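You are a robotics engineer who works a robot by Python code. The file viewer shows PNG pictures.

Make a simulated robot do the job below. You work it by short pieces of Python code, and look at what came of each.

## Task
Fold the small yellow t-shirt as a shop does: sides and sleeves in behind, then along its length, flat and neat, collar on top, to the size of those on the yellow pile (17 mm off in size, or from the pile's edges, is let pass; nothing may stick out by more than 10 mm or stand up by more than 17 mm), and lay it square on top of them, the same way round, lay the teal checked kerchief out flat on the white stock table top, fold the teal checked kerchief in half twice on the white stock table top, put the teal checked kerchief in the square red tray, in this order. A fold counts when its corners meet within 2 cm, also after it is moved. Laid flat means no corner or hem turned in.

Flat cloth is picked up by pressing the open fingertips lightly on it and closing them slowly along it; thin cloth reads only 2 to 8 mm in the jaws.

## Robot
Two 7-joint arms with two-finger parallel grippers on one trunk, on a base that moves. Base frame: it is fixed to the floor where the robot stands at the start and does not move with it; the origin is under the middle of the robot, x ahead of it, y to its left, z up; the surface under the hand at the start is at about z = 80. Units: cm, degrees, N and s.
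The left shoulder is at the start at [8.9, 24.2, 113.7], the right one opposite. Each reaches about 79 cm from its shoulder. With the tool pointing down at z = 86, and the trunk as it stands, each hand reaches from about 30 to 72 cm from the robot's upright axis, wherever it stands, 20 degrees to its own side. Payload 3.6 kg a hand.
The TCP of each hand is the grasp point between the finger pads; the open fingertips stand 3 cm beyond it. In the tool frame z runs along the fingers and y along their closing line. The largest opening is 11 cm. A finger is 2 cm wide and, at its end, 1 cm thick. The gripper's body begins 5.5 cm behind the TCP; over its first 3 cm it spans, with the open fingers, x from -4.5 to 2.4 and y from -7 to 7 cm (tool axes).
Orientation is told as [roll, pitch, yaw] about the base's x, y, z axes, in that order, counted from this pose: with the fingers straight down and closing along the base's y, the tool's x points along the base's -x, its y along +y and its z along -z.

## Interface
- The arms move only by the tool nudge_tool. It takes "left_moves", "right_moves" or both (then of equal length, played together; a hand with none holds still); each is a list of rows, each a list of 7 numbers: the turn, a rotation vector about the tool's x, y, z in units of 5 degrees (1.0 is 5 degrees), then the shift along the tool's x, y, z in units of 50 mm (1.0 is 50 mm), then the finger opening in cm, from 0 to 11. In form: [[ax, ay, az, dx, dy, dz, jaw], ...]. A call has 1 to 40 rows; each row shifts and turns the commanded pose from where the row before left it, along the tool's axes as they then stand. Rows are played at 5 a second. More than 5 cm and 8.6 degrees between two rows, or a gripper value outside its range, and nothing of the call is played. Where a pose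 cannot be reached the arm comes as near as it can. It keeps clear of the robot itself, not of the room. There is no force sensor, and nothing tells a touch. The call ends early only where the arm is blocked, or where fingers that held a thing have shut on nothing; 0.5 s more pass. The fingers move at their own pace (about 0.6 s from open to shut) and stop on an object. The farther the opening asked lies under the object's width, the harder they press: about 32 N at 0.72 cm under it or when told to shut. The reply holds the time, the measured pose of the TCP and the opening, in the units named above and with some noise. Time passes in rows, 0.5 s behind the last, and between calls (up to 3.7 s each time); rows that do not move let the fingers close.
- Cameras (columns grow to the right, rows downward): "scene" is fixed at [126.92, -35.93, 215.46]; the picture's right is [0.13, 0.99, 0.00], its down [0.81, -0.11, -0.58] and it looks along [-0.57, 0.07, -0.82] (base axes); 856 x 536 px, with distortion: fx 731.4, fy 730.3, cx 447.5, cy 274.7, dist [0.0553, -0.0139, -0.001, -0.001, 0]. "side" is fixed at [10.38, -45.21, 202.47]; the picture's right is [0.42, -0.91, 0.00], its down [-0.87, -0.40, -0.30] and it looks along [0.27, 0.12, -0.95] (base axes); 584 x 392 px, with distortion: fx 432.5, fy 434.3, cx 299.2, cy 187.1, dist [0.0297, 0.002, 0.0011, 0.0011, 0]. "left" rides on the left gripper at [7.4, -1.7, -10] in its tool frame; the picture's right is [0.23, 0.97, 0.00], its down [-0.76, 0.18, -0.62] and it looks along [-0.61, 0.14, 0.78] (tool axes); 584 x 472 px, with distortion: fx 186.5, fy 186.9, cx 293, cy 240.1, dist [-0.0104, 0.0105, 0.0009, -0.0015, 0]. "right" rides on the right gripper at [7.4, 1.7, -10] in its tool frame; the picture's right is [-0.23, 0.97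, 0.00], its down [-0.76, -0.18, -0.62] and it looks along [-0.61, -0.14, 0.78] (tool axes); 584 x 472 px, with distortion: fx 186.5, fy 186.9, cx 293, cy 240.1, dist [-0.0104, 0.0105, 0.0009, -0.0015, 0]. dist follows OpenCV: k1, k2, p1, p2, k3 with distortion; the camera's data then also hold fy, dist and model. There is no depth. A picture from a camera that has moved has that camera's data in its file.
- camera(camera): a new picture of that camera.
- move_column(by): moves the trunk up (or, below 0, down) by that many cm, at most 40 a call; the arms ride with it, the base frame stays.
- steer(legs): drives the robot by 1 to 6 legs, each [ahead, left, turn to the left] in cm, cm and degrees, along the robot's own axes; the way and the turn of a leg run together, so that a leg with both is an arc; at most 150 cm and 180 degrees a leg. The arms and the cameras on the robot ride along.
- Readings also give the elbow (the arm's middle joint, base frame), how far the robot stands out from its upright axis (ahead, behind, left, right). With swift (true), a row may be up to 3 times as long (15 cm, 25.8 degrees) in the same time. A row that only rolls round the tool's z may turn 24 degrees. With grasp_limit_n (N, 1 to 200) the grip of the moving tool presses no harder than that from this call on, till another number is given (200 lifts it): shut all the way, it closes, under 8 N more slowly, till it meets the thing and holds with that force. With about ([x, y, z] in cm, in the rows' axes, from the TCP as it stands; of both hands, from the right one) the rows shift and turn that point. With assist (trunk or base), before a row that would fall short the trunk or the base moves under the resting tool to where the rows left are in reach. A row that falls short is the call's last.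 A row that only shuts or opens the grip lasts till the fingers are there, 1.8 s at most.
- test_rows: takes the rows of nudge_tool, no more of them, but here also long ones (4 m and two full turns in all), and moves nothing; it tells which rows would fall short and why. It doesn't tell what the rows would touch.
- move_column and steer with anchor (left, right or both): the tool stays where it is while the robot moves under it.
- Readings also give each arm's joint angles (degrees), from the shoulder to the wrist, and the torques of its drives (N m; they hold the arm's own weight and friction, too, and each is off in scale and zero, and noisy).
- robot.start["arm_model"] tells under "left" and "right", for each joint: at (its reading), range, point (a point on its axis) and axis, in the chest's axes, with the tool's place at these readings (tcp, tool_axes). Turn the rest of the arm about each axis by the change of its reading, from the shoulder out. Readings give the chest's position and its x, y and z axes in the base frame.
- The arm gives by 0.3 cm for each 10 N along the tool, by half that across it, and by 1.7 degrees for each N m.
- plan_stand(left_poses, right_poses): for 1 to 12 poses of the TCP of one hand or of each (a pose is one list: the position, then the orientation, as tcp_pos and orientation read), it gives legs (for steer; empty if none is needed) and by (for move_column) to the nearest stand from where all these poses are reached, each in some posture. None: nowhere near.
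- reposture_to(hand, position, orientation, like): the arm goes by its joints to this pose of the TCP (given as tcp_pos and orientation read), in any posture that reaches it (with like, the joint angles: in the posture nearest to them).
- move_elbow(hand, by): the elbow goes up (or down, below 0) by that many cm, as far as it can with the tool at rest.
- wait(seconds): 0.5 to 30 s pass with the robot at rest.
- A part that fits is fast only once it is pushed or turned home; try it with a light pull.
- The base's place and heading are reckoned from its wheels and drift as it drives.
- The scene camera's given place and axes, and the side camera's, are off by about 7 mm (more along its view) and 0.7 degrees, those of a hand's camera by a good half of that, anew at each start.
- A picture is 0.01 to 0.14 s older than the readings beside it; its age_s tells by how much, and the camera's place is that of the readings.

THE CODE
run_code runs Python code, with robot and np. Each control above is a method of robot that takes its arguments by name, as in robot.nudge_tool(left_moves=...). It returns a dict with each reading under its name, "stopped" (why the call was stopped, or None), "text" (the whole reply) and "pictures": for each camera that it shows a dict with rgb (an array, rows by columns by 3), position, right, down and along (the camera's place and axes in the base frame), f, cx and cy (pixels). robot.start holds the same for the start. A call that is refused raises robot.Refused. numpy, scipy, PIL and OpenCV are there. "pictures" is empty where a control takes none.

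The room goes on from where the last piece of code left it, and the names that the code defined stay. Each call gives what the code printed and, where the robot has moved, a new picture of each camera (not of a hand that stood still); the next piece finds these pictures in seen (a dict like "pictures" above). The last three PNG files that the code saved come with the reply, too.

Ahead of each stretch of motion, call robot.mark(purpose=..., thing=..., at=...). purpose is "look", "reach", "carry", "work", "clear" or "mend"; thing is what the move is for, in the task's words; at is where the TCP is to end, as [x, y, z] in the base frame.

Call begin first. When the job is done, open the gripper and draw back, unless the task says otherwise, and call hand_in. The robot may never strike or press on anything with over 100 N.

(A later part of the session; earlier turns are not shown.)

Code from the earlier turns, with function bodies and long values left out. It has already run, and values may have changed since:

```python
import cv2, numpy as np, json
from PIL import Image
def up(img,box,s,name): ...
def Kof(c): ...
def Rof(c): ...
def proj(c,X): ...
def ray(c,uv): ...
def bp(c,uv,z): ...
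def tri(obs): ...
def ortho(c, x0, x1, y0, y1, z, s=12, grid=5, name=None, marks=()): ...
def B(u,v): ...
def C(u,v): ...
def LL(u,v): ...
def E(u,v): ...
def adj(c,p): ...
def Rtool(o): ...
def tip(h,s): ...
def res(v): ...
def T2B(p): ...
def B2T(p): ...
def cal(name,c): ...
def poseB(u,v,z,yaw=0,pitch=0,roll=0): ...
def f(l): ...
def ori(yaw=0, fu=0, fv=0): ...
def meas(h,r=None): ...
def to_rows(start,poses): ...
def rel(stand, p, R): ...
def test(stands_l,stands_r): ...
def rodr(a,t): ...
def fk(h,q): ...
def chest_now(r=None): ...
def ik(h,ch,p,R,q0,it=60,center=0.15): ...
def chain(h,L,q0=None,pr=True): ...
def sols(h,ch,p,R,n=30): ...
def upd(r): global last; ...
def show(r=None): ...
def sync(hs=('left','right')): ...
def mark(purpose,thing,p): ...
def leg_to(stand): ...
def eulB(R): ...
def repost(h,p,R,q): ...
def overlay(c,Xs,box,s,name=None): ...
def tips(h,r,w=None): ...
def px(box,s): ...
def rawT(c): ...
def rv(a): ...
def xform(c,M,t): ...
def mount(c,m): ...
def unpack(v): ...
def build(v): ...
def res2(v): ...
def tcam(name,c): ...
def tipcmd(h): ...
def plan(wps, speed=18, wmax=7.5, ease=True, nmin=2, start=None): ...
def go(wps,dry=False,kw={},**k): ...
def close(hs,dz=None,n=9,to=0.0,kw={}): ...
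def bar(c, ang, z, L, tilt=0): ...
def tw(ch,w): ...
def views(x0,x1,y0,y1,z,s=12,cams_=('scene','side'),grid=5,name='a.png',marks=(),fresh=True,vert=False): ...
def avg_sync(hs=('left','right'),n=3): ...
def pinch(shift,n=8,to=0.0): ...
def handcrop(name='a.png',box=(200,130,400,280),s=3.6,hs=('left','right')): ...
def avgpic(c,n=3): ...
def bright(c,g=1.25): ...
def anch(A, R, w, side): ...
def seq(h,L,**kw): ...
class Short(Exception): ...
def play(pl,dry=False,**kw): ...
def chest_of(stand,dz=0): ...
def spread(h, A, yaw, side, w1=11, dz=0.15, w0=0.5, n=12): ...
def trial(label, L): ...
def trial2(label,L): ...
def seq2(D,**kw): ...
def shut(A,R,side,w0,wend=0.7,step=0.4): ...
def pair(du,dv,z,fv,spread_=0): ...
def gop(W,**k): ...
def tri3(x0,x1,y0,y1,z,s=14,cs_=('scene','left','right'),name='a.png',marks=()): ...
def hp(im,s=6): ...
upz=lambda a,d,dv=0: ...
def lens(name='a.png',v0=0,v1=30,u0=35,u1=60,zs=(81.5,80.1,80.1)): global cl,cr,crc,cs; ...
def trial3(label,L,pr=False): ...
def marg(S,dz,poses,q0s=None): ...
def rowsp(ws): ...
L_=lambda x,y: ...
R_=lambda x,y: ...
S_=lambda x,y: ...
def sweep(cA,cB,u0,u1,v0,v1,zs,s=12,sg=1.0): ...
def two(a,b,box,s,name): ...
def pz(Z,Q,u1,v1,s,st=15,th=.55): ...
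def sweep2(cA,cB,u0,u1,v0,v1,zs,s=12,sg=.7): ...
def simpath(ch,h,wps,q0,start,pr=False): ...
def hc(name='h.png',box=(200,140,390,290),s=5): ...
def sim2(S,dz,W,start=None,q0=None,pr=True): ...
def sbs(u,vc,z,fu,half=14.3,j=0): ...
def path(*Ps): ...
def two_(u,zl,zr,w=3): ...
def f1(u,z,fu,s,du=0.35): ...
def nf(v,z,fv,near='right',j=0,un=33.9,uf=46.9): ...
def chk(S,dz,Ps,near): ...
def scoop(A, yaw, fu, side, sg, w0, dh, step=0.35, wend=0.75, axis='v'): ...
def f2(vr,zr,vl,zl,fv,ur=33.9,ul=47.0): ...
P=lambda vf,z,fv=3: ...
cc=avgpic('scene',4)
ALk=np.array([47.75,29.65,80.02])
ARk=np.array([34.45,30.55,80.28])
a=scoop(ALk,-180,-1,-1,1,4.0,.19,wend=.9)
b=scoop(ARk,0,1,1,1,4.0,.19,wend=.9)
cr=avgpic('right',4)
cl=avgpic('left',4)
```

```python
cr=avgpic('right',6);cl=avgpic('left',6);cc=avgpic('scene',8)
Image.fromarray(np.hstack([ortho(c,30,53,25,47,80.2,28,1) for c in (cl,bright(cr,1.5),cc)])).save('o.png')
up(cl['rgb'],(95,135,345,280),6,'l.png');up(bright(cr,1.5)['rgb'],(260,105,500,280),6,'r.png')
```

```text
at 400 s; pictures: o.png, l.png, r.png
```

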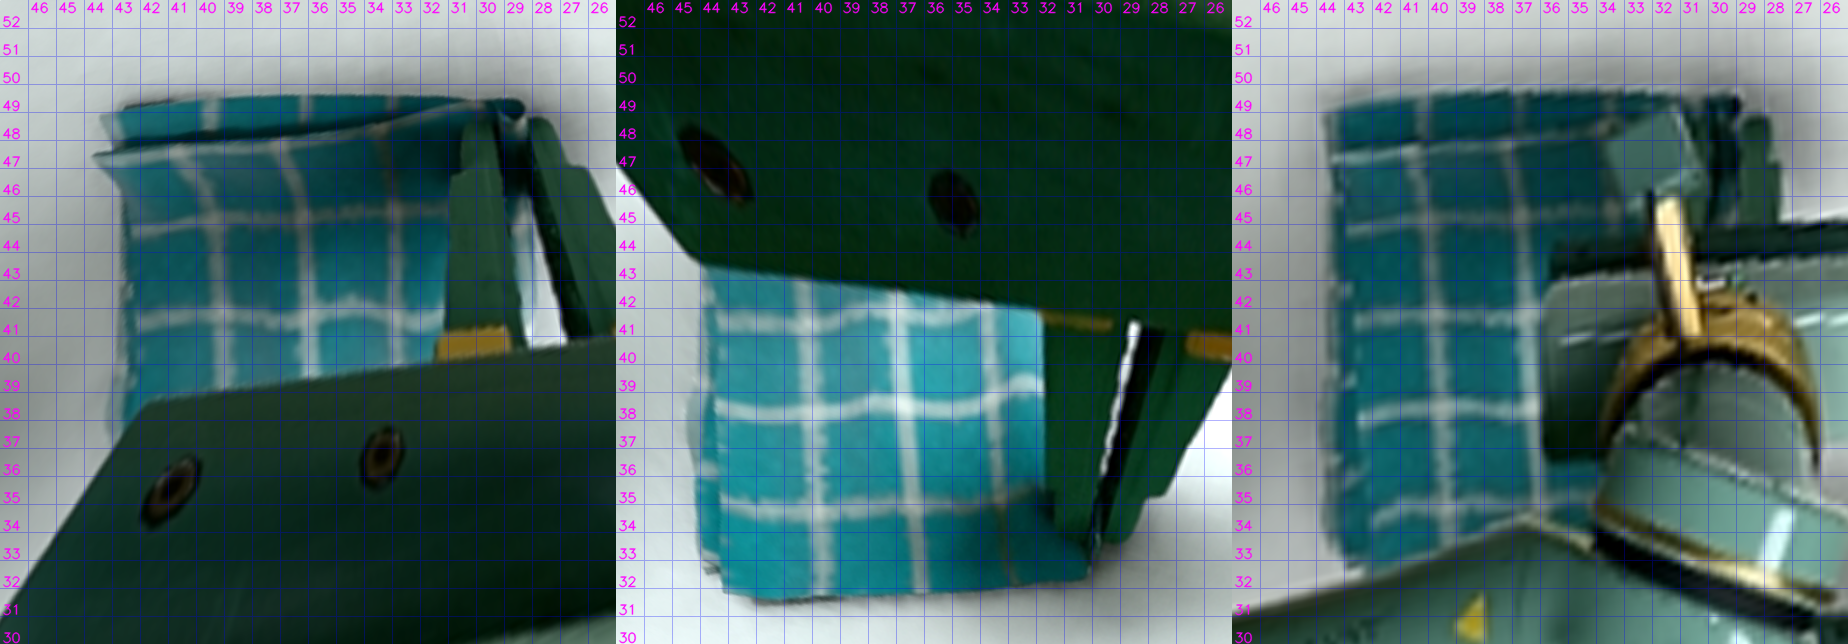

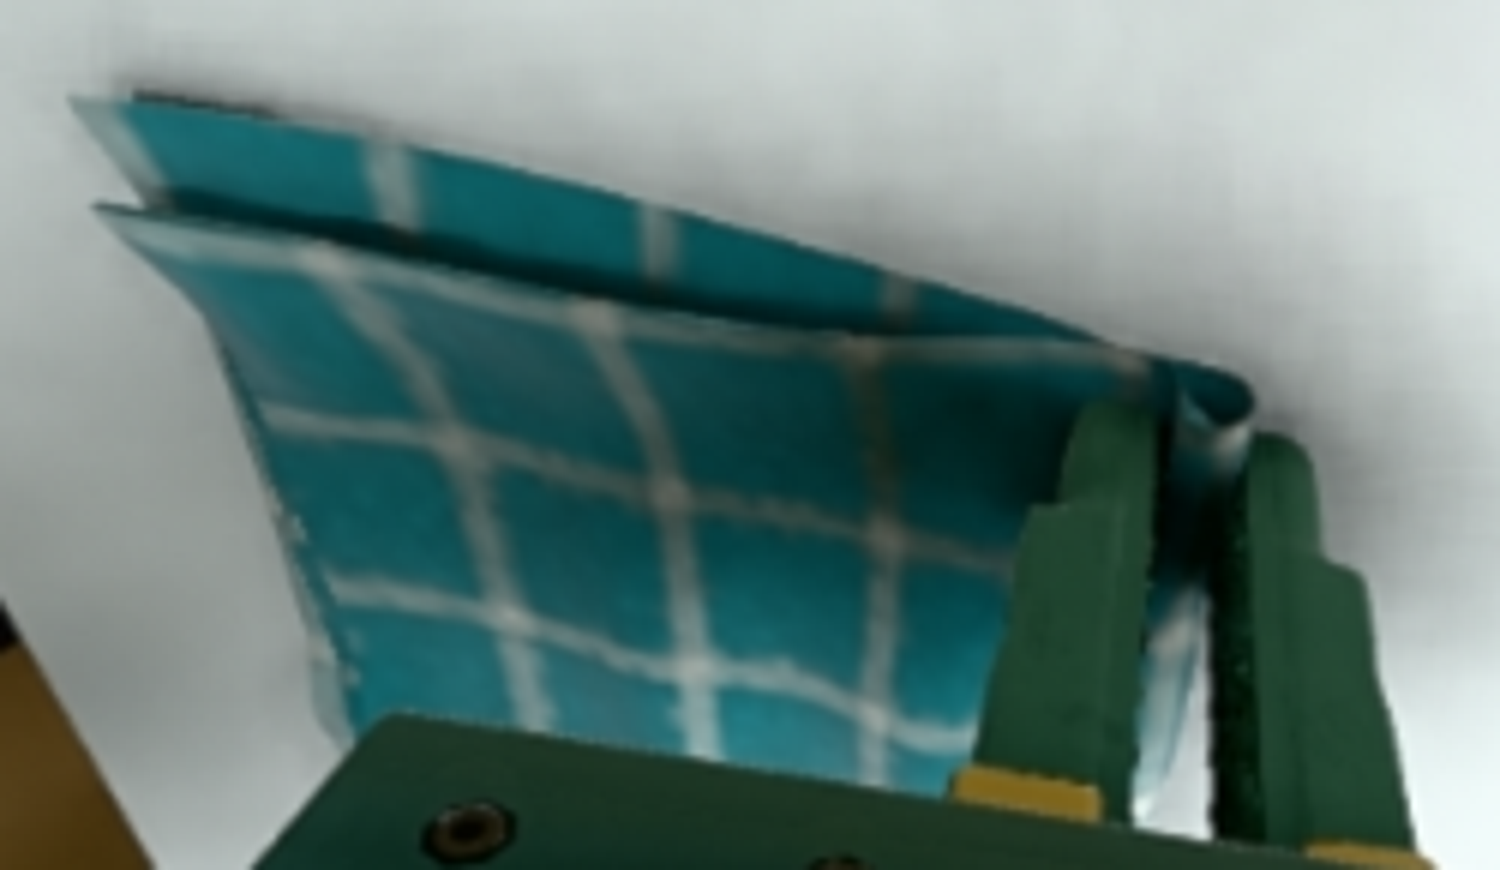

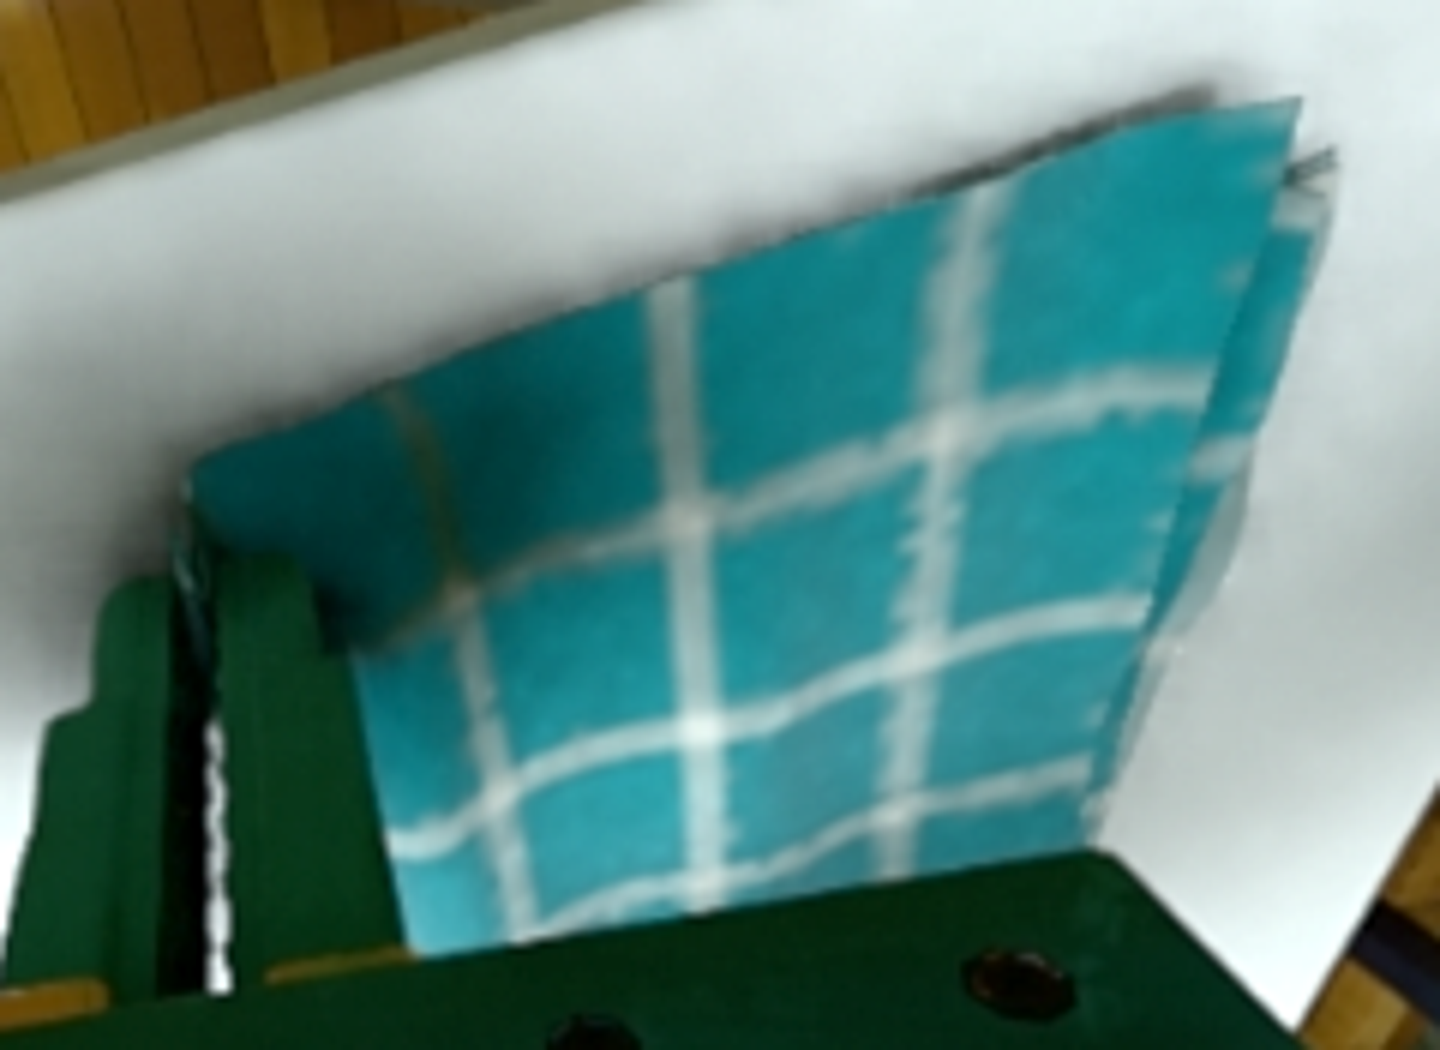

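```python
def pr2(c,ang,lean,sp):
    # pair rotated by ang from near/far; lean toward the side where the body first lay (+) or the other side (-)
    a=np.radians(ang);e=np.array([np.cos(a),np.sin(a),0]);n=np.array([-np.sin(a),np.cos(a),0]);c=np.array(c,float)
    off=np.array([0,-.5,-.15])*(1-ang/90)+np.array([0,0,-.12])*ang/90
    o={}
    for h,s,yaw in(('left',1,-180),('right',-1,0)):
        l=lean*n-s*1.0*e
        o[h]=(c+s*(e*sp/2+off),ori(yaw+ang,l[0],l[1]),0)
    return o
mark('carry','teal checked kerchief',(60.5,40.8,102))
W=path(pr2((41.1,30.3,82.5),0,6,13.1),pr2((41.2,35,89),0,3,13.1),pr2((43,37,95.5),15,0,13.0),pr2((49,36.5,98),45,-8,12.7),pr2((56,35.5,99),72,-17,12.45),pr2((62,34.6,99.3),90,-25,12.3))
sim2((-4.7,34.6,0),-3,W)
go(W,speed=15);show()
cc=avgpic('scene',1);up(cc['rgb'],(590,270,780,440),6,'k1.png')
```

```text
left [ 108.   15.  -82.   75.  104. -105.    2.] mg 19 err 0.0 q4 69.0 82.0
    right [ 102.   14.  -72.   75.  101. -114.    4.] mg 23 err 0.0 q4 75.0 121.0
left tcp [ 60.74  40.71 101.81] tip [62.   40.65 99.09] d [ 0.01 -0.09 -0.09] dR [-0.1  0.1 -0.1] w 0.89 q [100.6, 13.6, -69.7, 75.6, 100.0, -115.6, 4.7] tq [16.81, 2.03, 7.31, 0.63, -0.42, -0.14, -0.17]
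right tcp [ 60.66  28.42 102.2 ] tip [61.92 28.47 99.48] d [-0.07  0.02  0.06] dR [ 0.1  0.2 -0. ] w 0.4 q [95.2, 11.1, -59.8, 75.6, 97.0, -124.7, 6.0] tq [17.39, -0.17, 5.87, 1.3, -0.36, -0.38, -0.01]
stand [-4.7 34.6] -0.1 chest [  3.7  34.8 111.1] t 405.0
at 405 s; pictures: scene, right, left, side, k1.png
```

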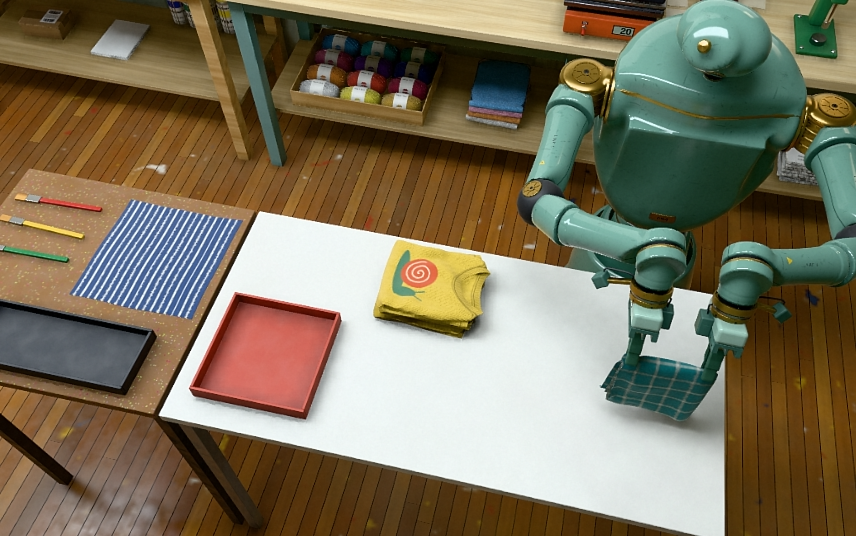

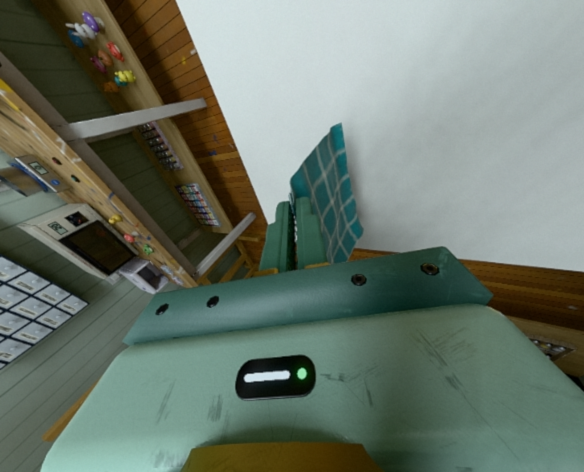

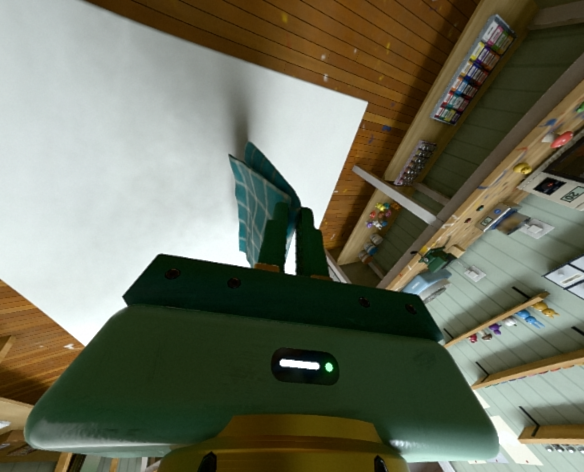

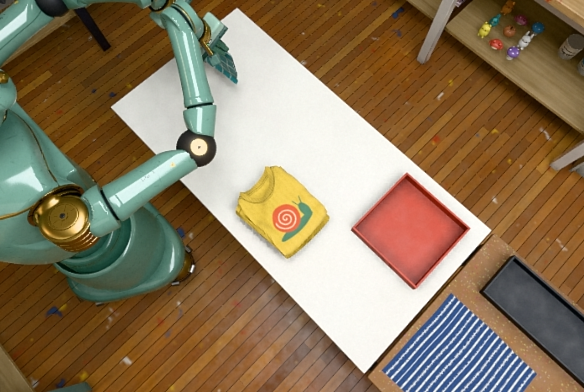

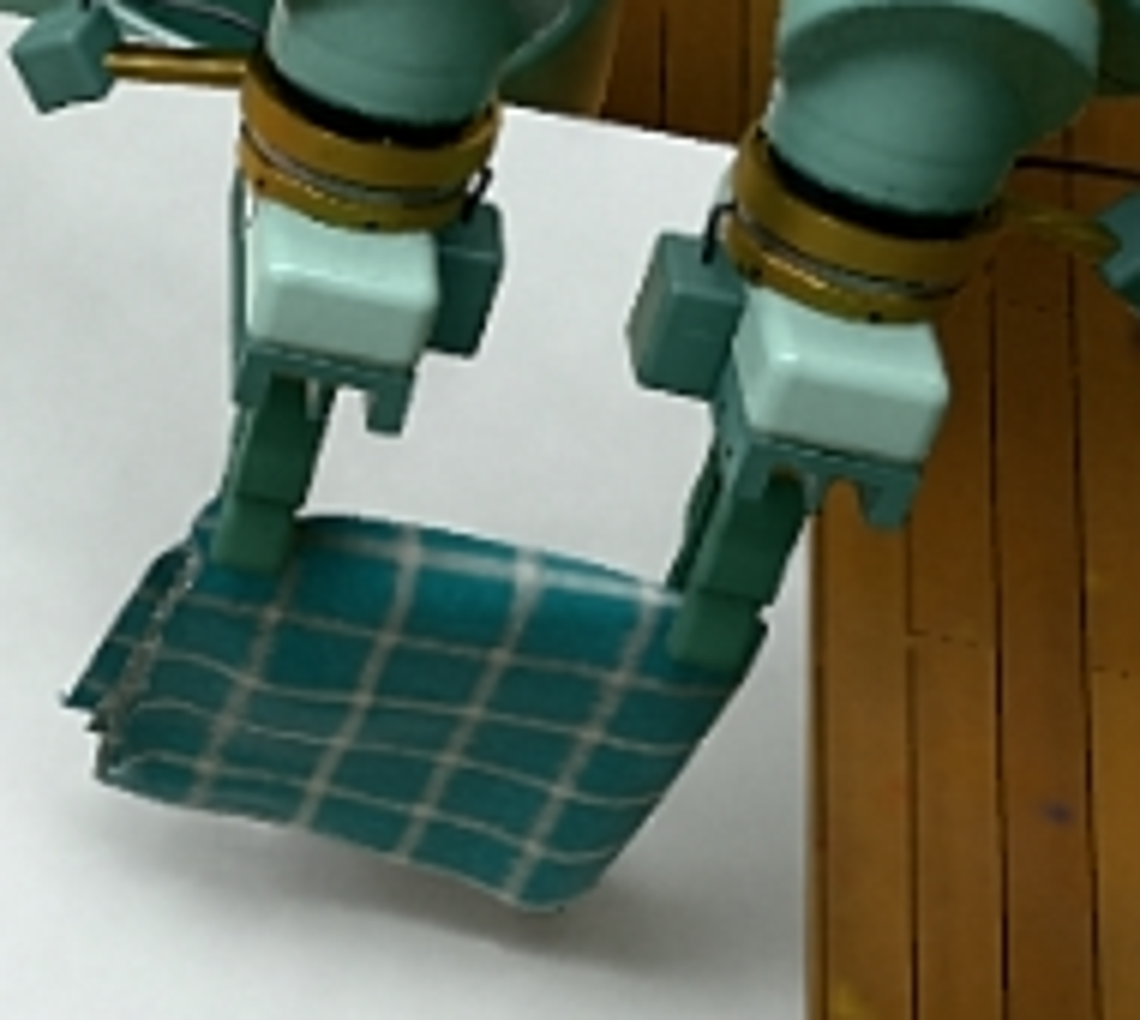

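```python
mark('carry','teal checked kerchief',(65,-34.8,102))
upd(robot.steer(legs=[leg_to((-1.0,-40.9,0))]));sync();show()
cc=avgpic('scene',2);cs=avgpic('side',2);cl=avgpic('left',2);cr=avgpic('right',2)
up(cc['rgb'],(170,220,350,430),5,'k1.png')
hc(box=(170,90,420,290),s=4)
Image.fromarray(np.hstack([ortho(c,51,81,-57,-26,83.1,20,1) for c in (cl,bright(cr),cs)])).save('o.png')
```

```text
left tcp [ 65.25 -33.98 101.87] tip [ 66.51 -34.02  99.15] d [0. 0. 0.] dR [0. 0. 0.] w 0.89 q [100.6, 13.6, -69.7, 75.6, 100.0, -115.6, 4.7] tq [16.23, 1.83, 7.88, 1.35, -0.43, -0.11, -0.19]
right tcp [ 65.4  -46.26 102.22] tip [ 66.65 -46.19  99.5 ] d [0. 0. 0.] dR [0. 0. 0.] w 0.4 q [95.2, 11.0, -59.8, 75.5, 97.0, -124.7, 6.0] tq [18.06, -0.72, 5.77, 1.07, -0.47, -0.38, 0.03]
stand [  0.1 -41.2] 0.8 chest [  8.3 -40.9 111.1] t 409.5
at 410 s; pictures: scene, right, left, side, k1.png, h.png, o.png
```

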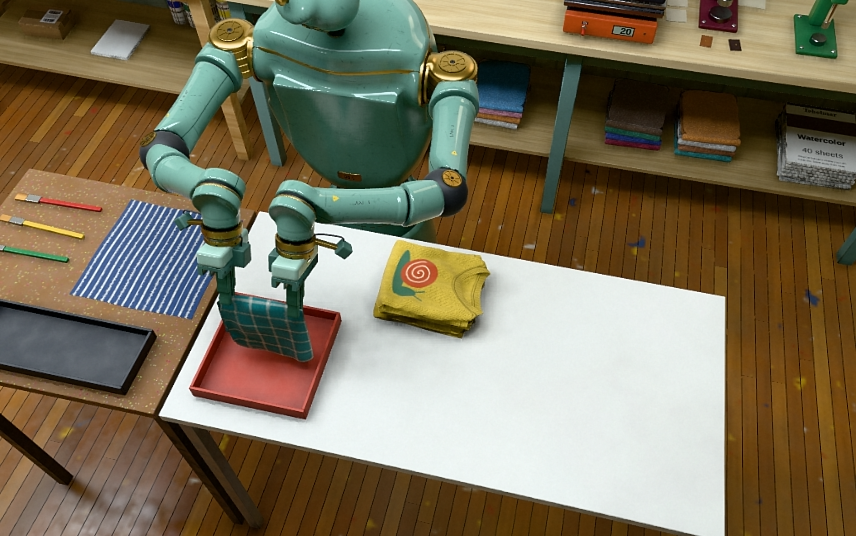

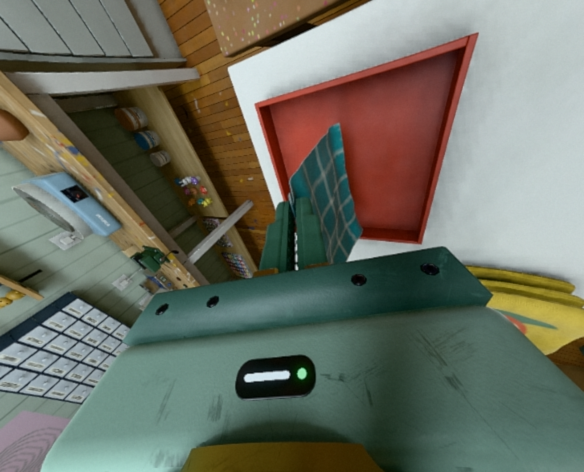

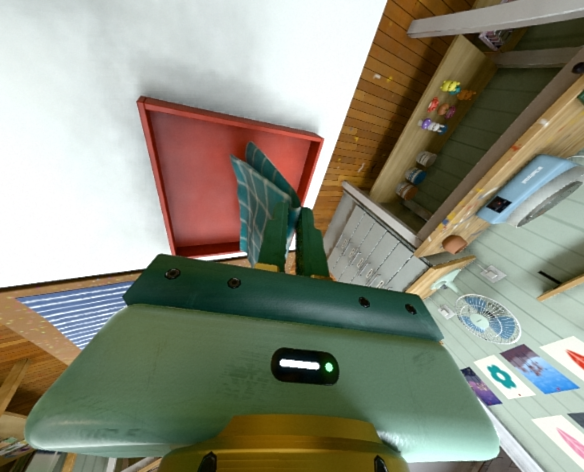

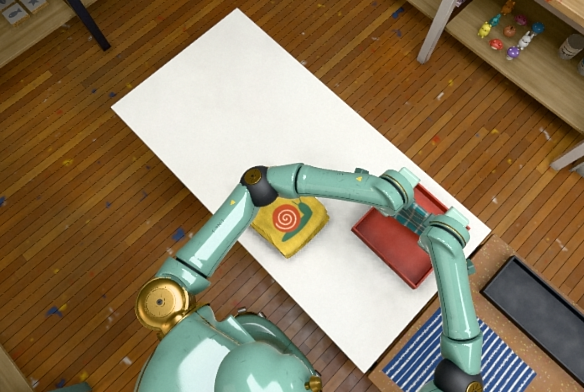

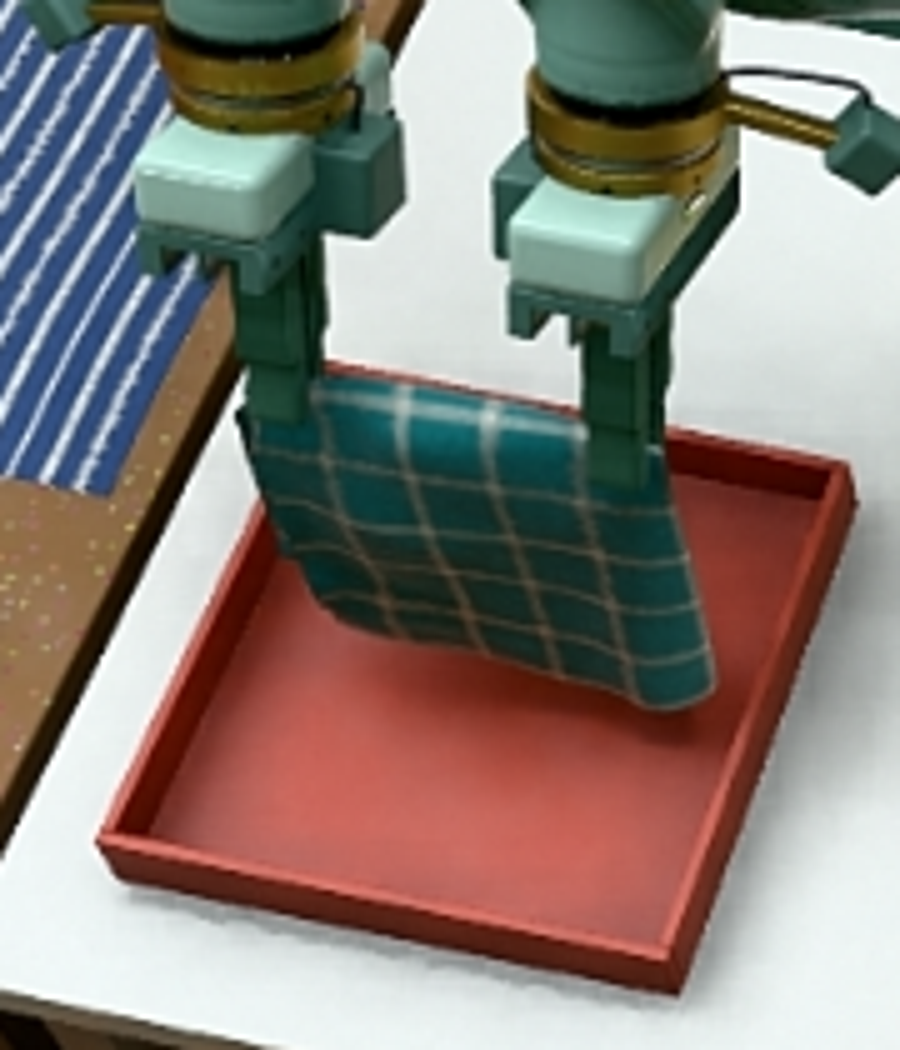

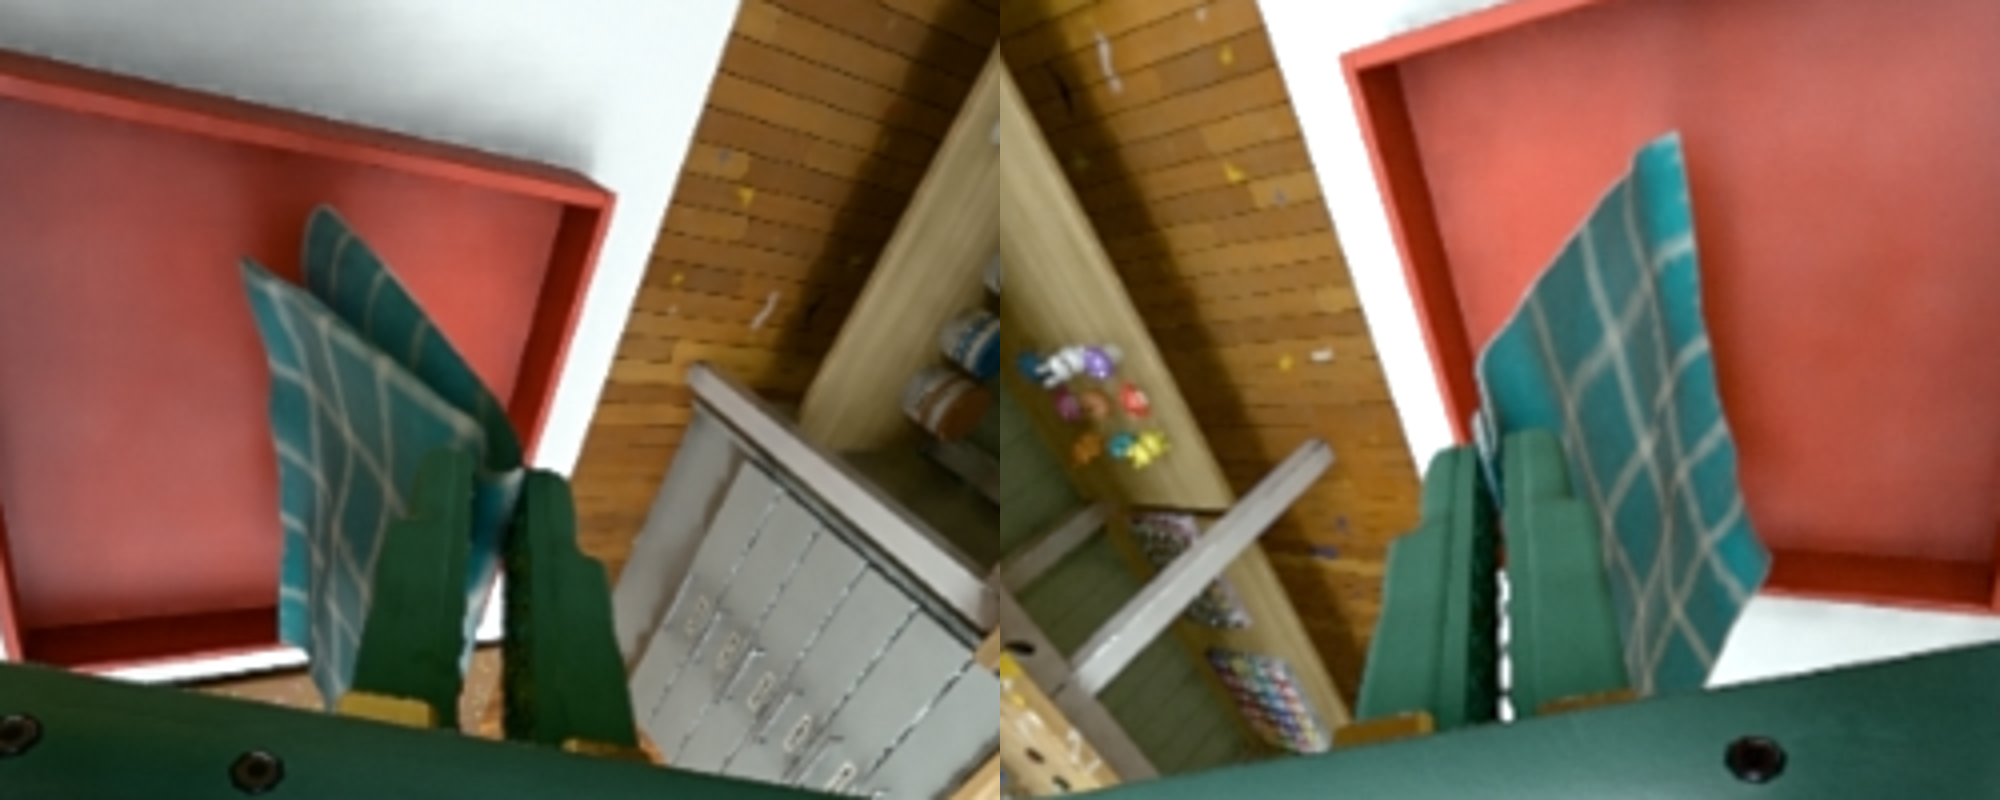

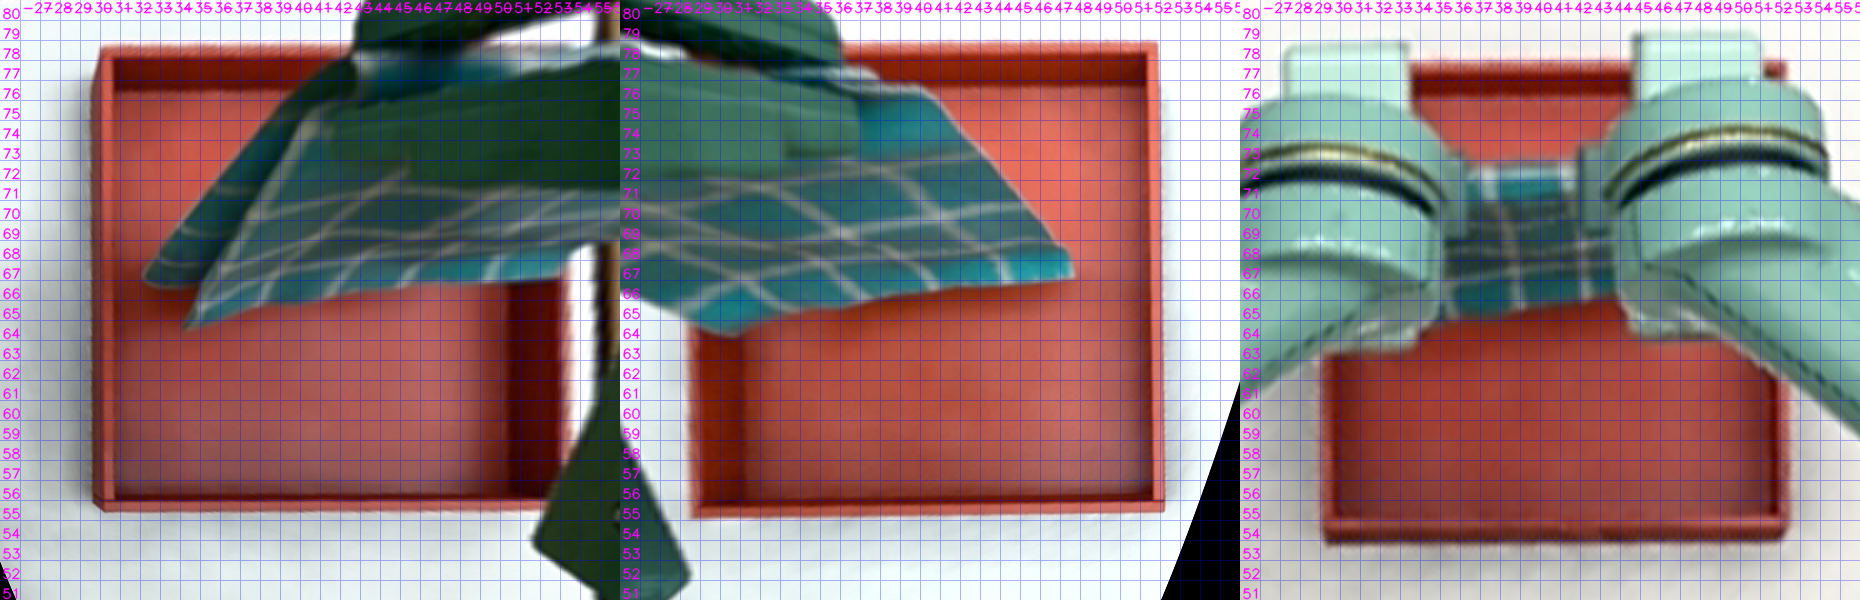

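```python
crc=dict(cr);crc['position']=cr['position']+np.array([0,-.5,-.25])
print(tri([(cl,(230.2,154.5)),(crc,(362,229.5))]))
ccs=dict(cc);ccs['position']=cc['position']+np.array([0.8,-.85,0.15])
print(tri([(ccs,(170+712/5-.5,220+700/5-.5)),(cl,(170+322/4-.5,90+207/4-.5))]))
print(tri([(ccs,(170+283/5-.5,220+555/5-.5)),(crc,(170+675/4-.5,90+133/4-.5))]))
# tray floor: inner corners seen by the hand cameras
print(tri([(cl,(170+565/4-.5,90+207/4-.5)),(cs,(0,0))][:1]+[(cl,(170+565/4-.5,90+207/4-.6))]) if False else '')
def tp(u,z,fu,vc=-41.3,j=0): return {'left':((u,vc+6.12,z),ori(-90,fu,-1),j),'right':((u,vc-6.12,z+.3),ori(90,fu,1),j)}
sim2((0.1,-41.2,.8),-3,path(tp(76.8,95.3,45)));
sim2((0.1,-41.2,.8),-3,path(tp(76.8,95.3,45),tp(72.5,93,42),tp(61.8,81.8,22)));
```

```text
(array([ 63.93255841, -34.36848186,  85.73926987]), [array([-1.1, -0.2]), array([-0.9,  0. ])])
(array([ 67.1576265 , -33.21726031,  82.81960289]), [array([-0.2, -0.1]), array([-0. , -0.4])])
(array([ 66.41830753, -50.31129047,  86.93881442]), [array([ 2.2, -0.9]), array([-2.9, -3.1])])

    left [ 93.   8. -71.  62.  63. -84. -13.] mg 31 err 0.0 q4 62.0 73.0
    right [ 89.  10. -63.  66.  59. -90. -14.] mg 33 err 0.0 q4 66.0 73.0
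    left [  81.   17.  -75.   86.   82. -104.    6.] mg 29 err 0.0 q4 58.0 86.0
    right [  78.   19.  -70.   88.   81. -108.    7.] mg 30 err 0.0 q4 61.0 88.0
at 410 s; pictures: none, as the robot has not moved
```

```python
print('tips in scene',proj(ccs,np.array([[66.9,-34.02,99.15],[66.9,-46.7,99.25]])), 'seen',(170+615/5,220+487/5),(170+280/5,220+420/5))
for z in (83,84.5,85.7):
    X=bp(cl,(170+322/4-.5,90+207/4-.5),z)[0];print(z,X.round(1),((proj(ccs,X)[0]+.5-[170,220])*5).round())
# floor of the tray: far inner edge seen from the left camera, against the rim's inner edge
for z in (79.9,80.2,80.5):
    print(z,bp(cl,(170+545/4,90+250/4),z)[0].round(1),bp(cl,(170+150/4,90+620/4),z)[0].round(1))
up(cl['rgb'],(130,85,340,275),6,'l.png')
```

```text
tips in scene [[295.24210117 314.96700489]
 [229.95201439 301.65418453]] seen (293.0, 317.4) (226.0, 304.0)
83 [ 67.1 -33.2  83. ] [711. 696.]
84.5 [ 66.7 -32.8  84.5] [718. 671.]
85.7 [ 66.4 -32.5  85.7] [724. 651.]
79.9 [ 78.2 -34.4  79.9] [ 61.4 -54.7  79.9]
80.2 [ 78.  -34.3  80.2] [ 61.4 -54.4  80.2]
80.5 [ 77.8 -34.2  80.5] [ 61.4 -54.1  80.5]
at 410 s; pictures: l.png
```

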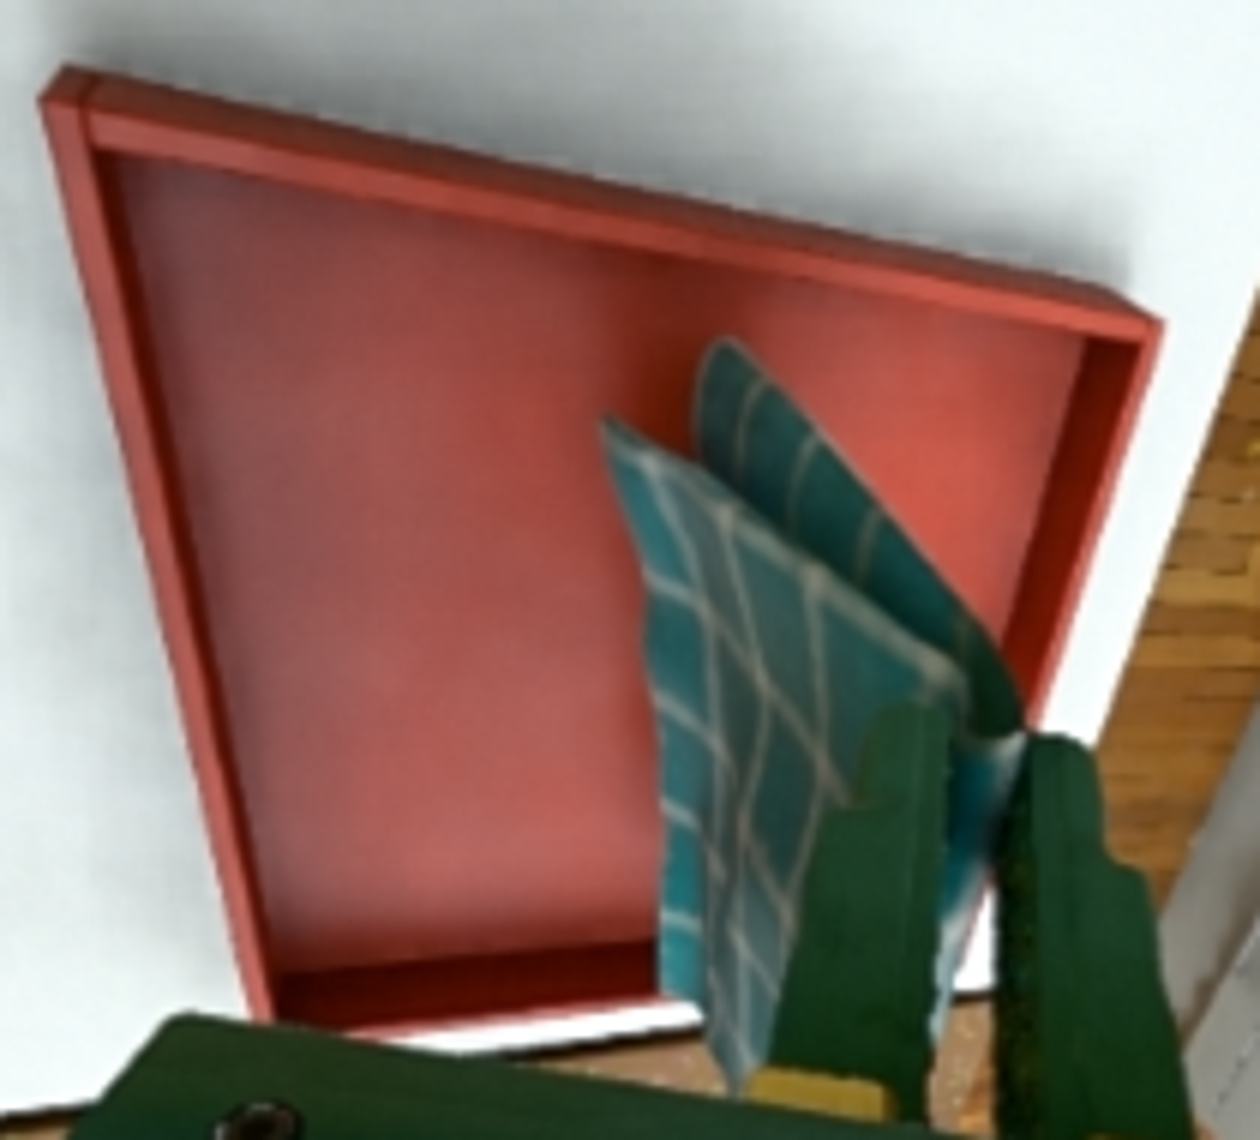

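```python
cc=avgpic('scene',2);cl=avgpic('left',2);cr=avgpic('right',2)
ccs=dict(cc);ccs['position']=cc['position']+np.array([0.8,-.85,0.15])
print(((proj(ccs,np.array([[78.7,-30.1,83.1],[55.4,-30.1,83.1],[78.7,-53.6,83.1]]))+.5-[170,220])*5).round())
im=np.array(Image.fromarray(cc['rgb']).crop((170,220,350,430)).resize((900,1050),Image.BICUBIC))
for z in (83,84,85,86,87):
    X=bp(cl,(250.3,141.2),z)[0];p=((proj(ccs,X)[0]+.5-[170,220])*5).round().astype(int);cv2.drawMarker(im,tuple(int(x) for x in p),(255,255,0),cv2.MARKER_CROSS,6,1)
Image.fromarray(im).save('k1.png')
up(cl['rgb'],(130,85,340,275),6,'l.png')
```

```text
[[689. 971.]
 [872. 470.]
 [113. 848.]]
at 410 s; pictures: k1.png, l.png
```

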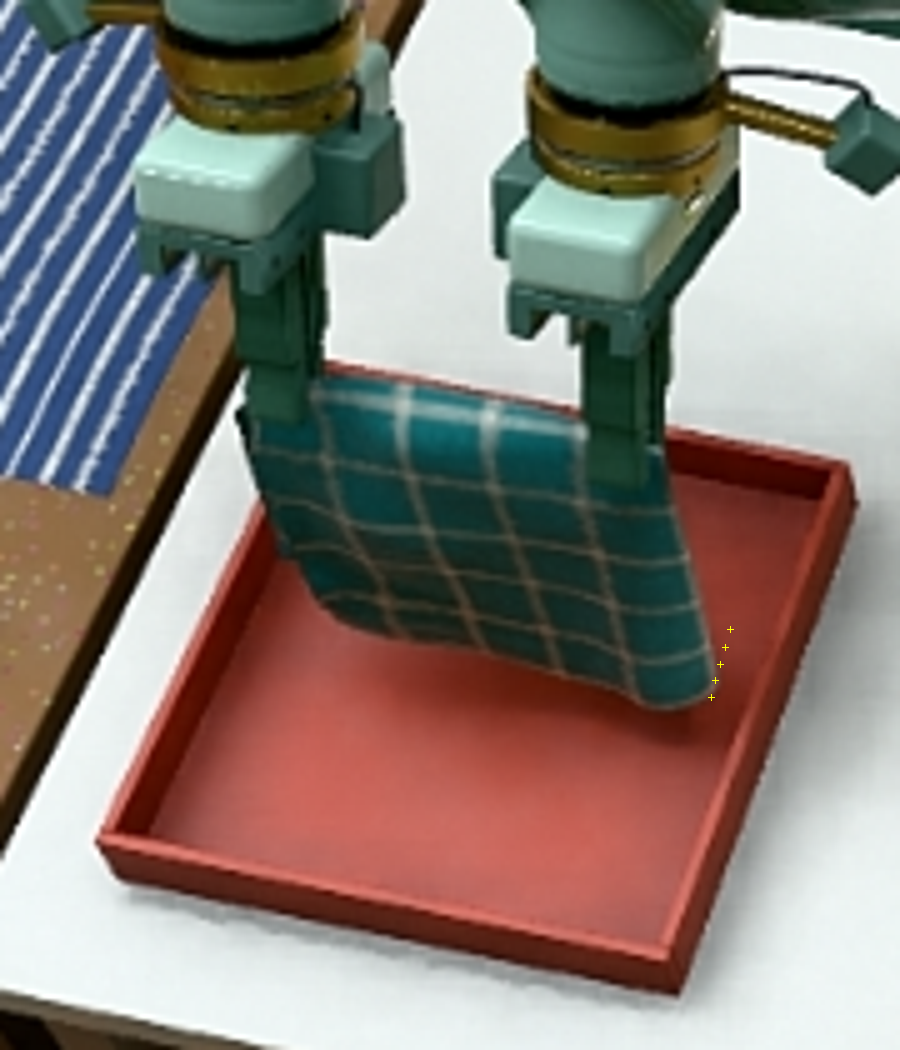

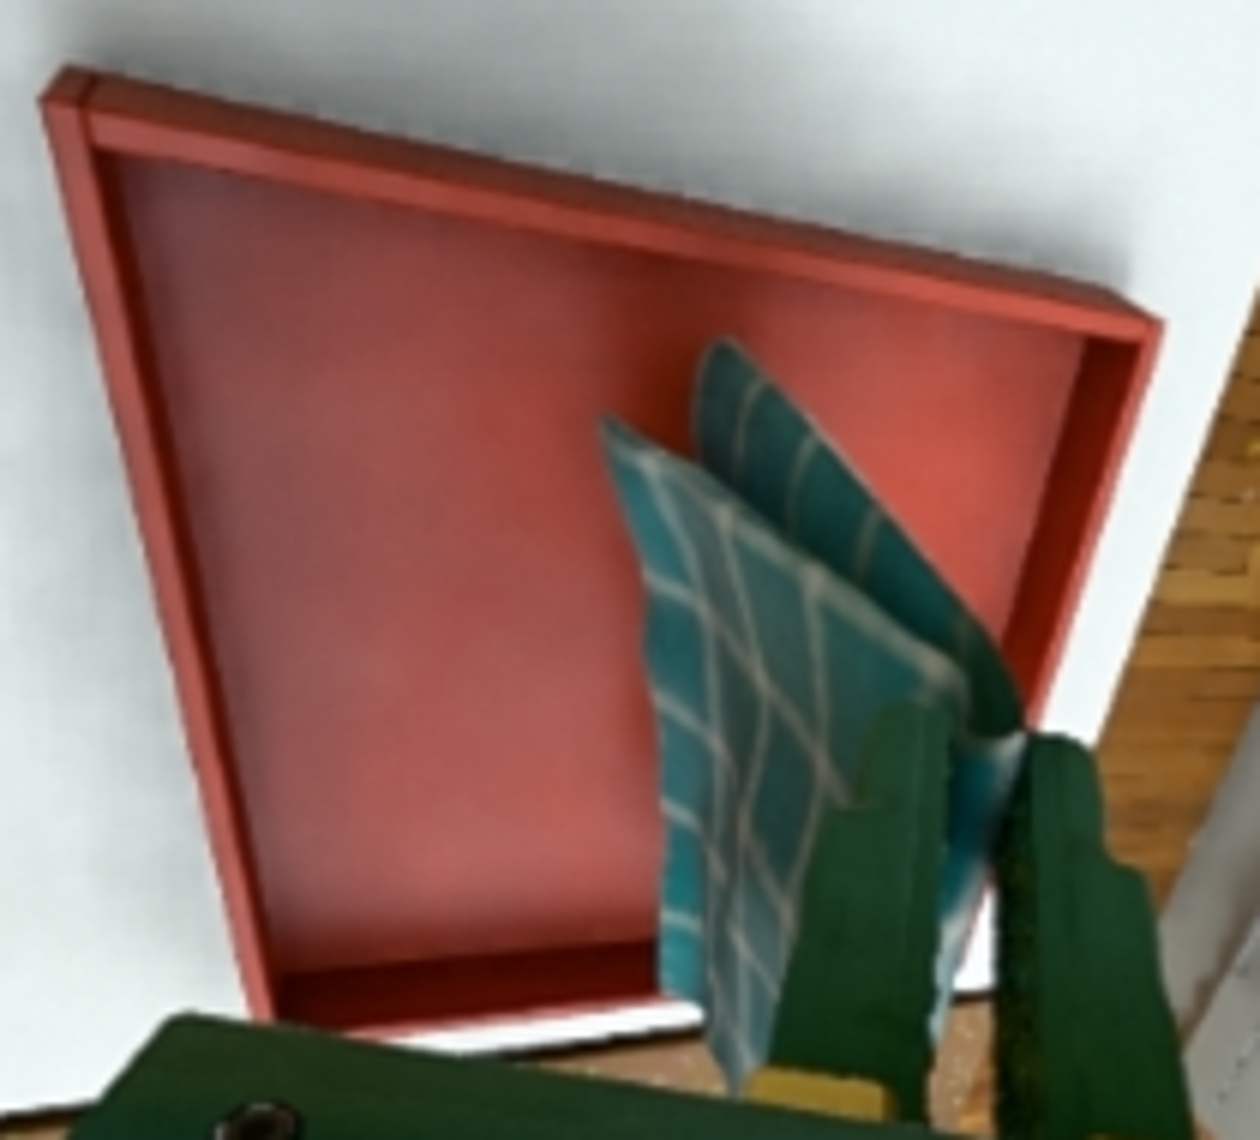

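```python
Lp=lambda x,y:(130+x/6-.5,85+y/6-.5); Sp=lambda x,y:(170+x/5-.5,220+y/5-.5)
for l_,s_ in (((40,98),(848,462)),((1165,320),(672,958))):
    print('rim',bp(cl,Lp(*l_),83.1)[0].round(2),bp(cc,Sp(*s_),83.1)[0].round(2))
up(cc['rgb'],(210,285,325,370),12,'k1.png')
up(bright(cr,1.4)['rgb'],(280,110,375,275),8,'r.png')
up(bright(cl,1.2)['rgb'],(220,130,320,270),9,'l.png')
```

```text
rim [ 55.42 -31.19  83.1 ] [ 54.5  -30.32  83.1 ]
rim [ 78.58 -31.    83.1 ] [ 77.59 -30.    83.1 ]
at 410 s; pictures: k1.png, r.png, l.png
```

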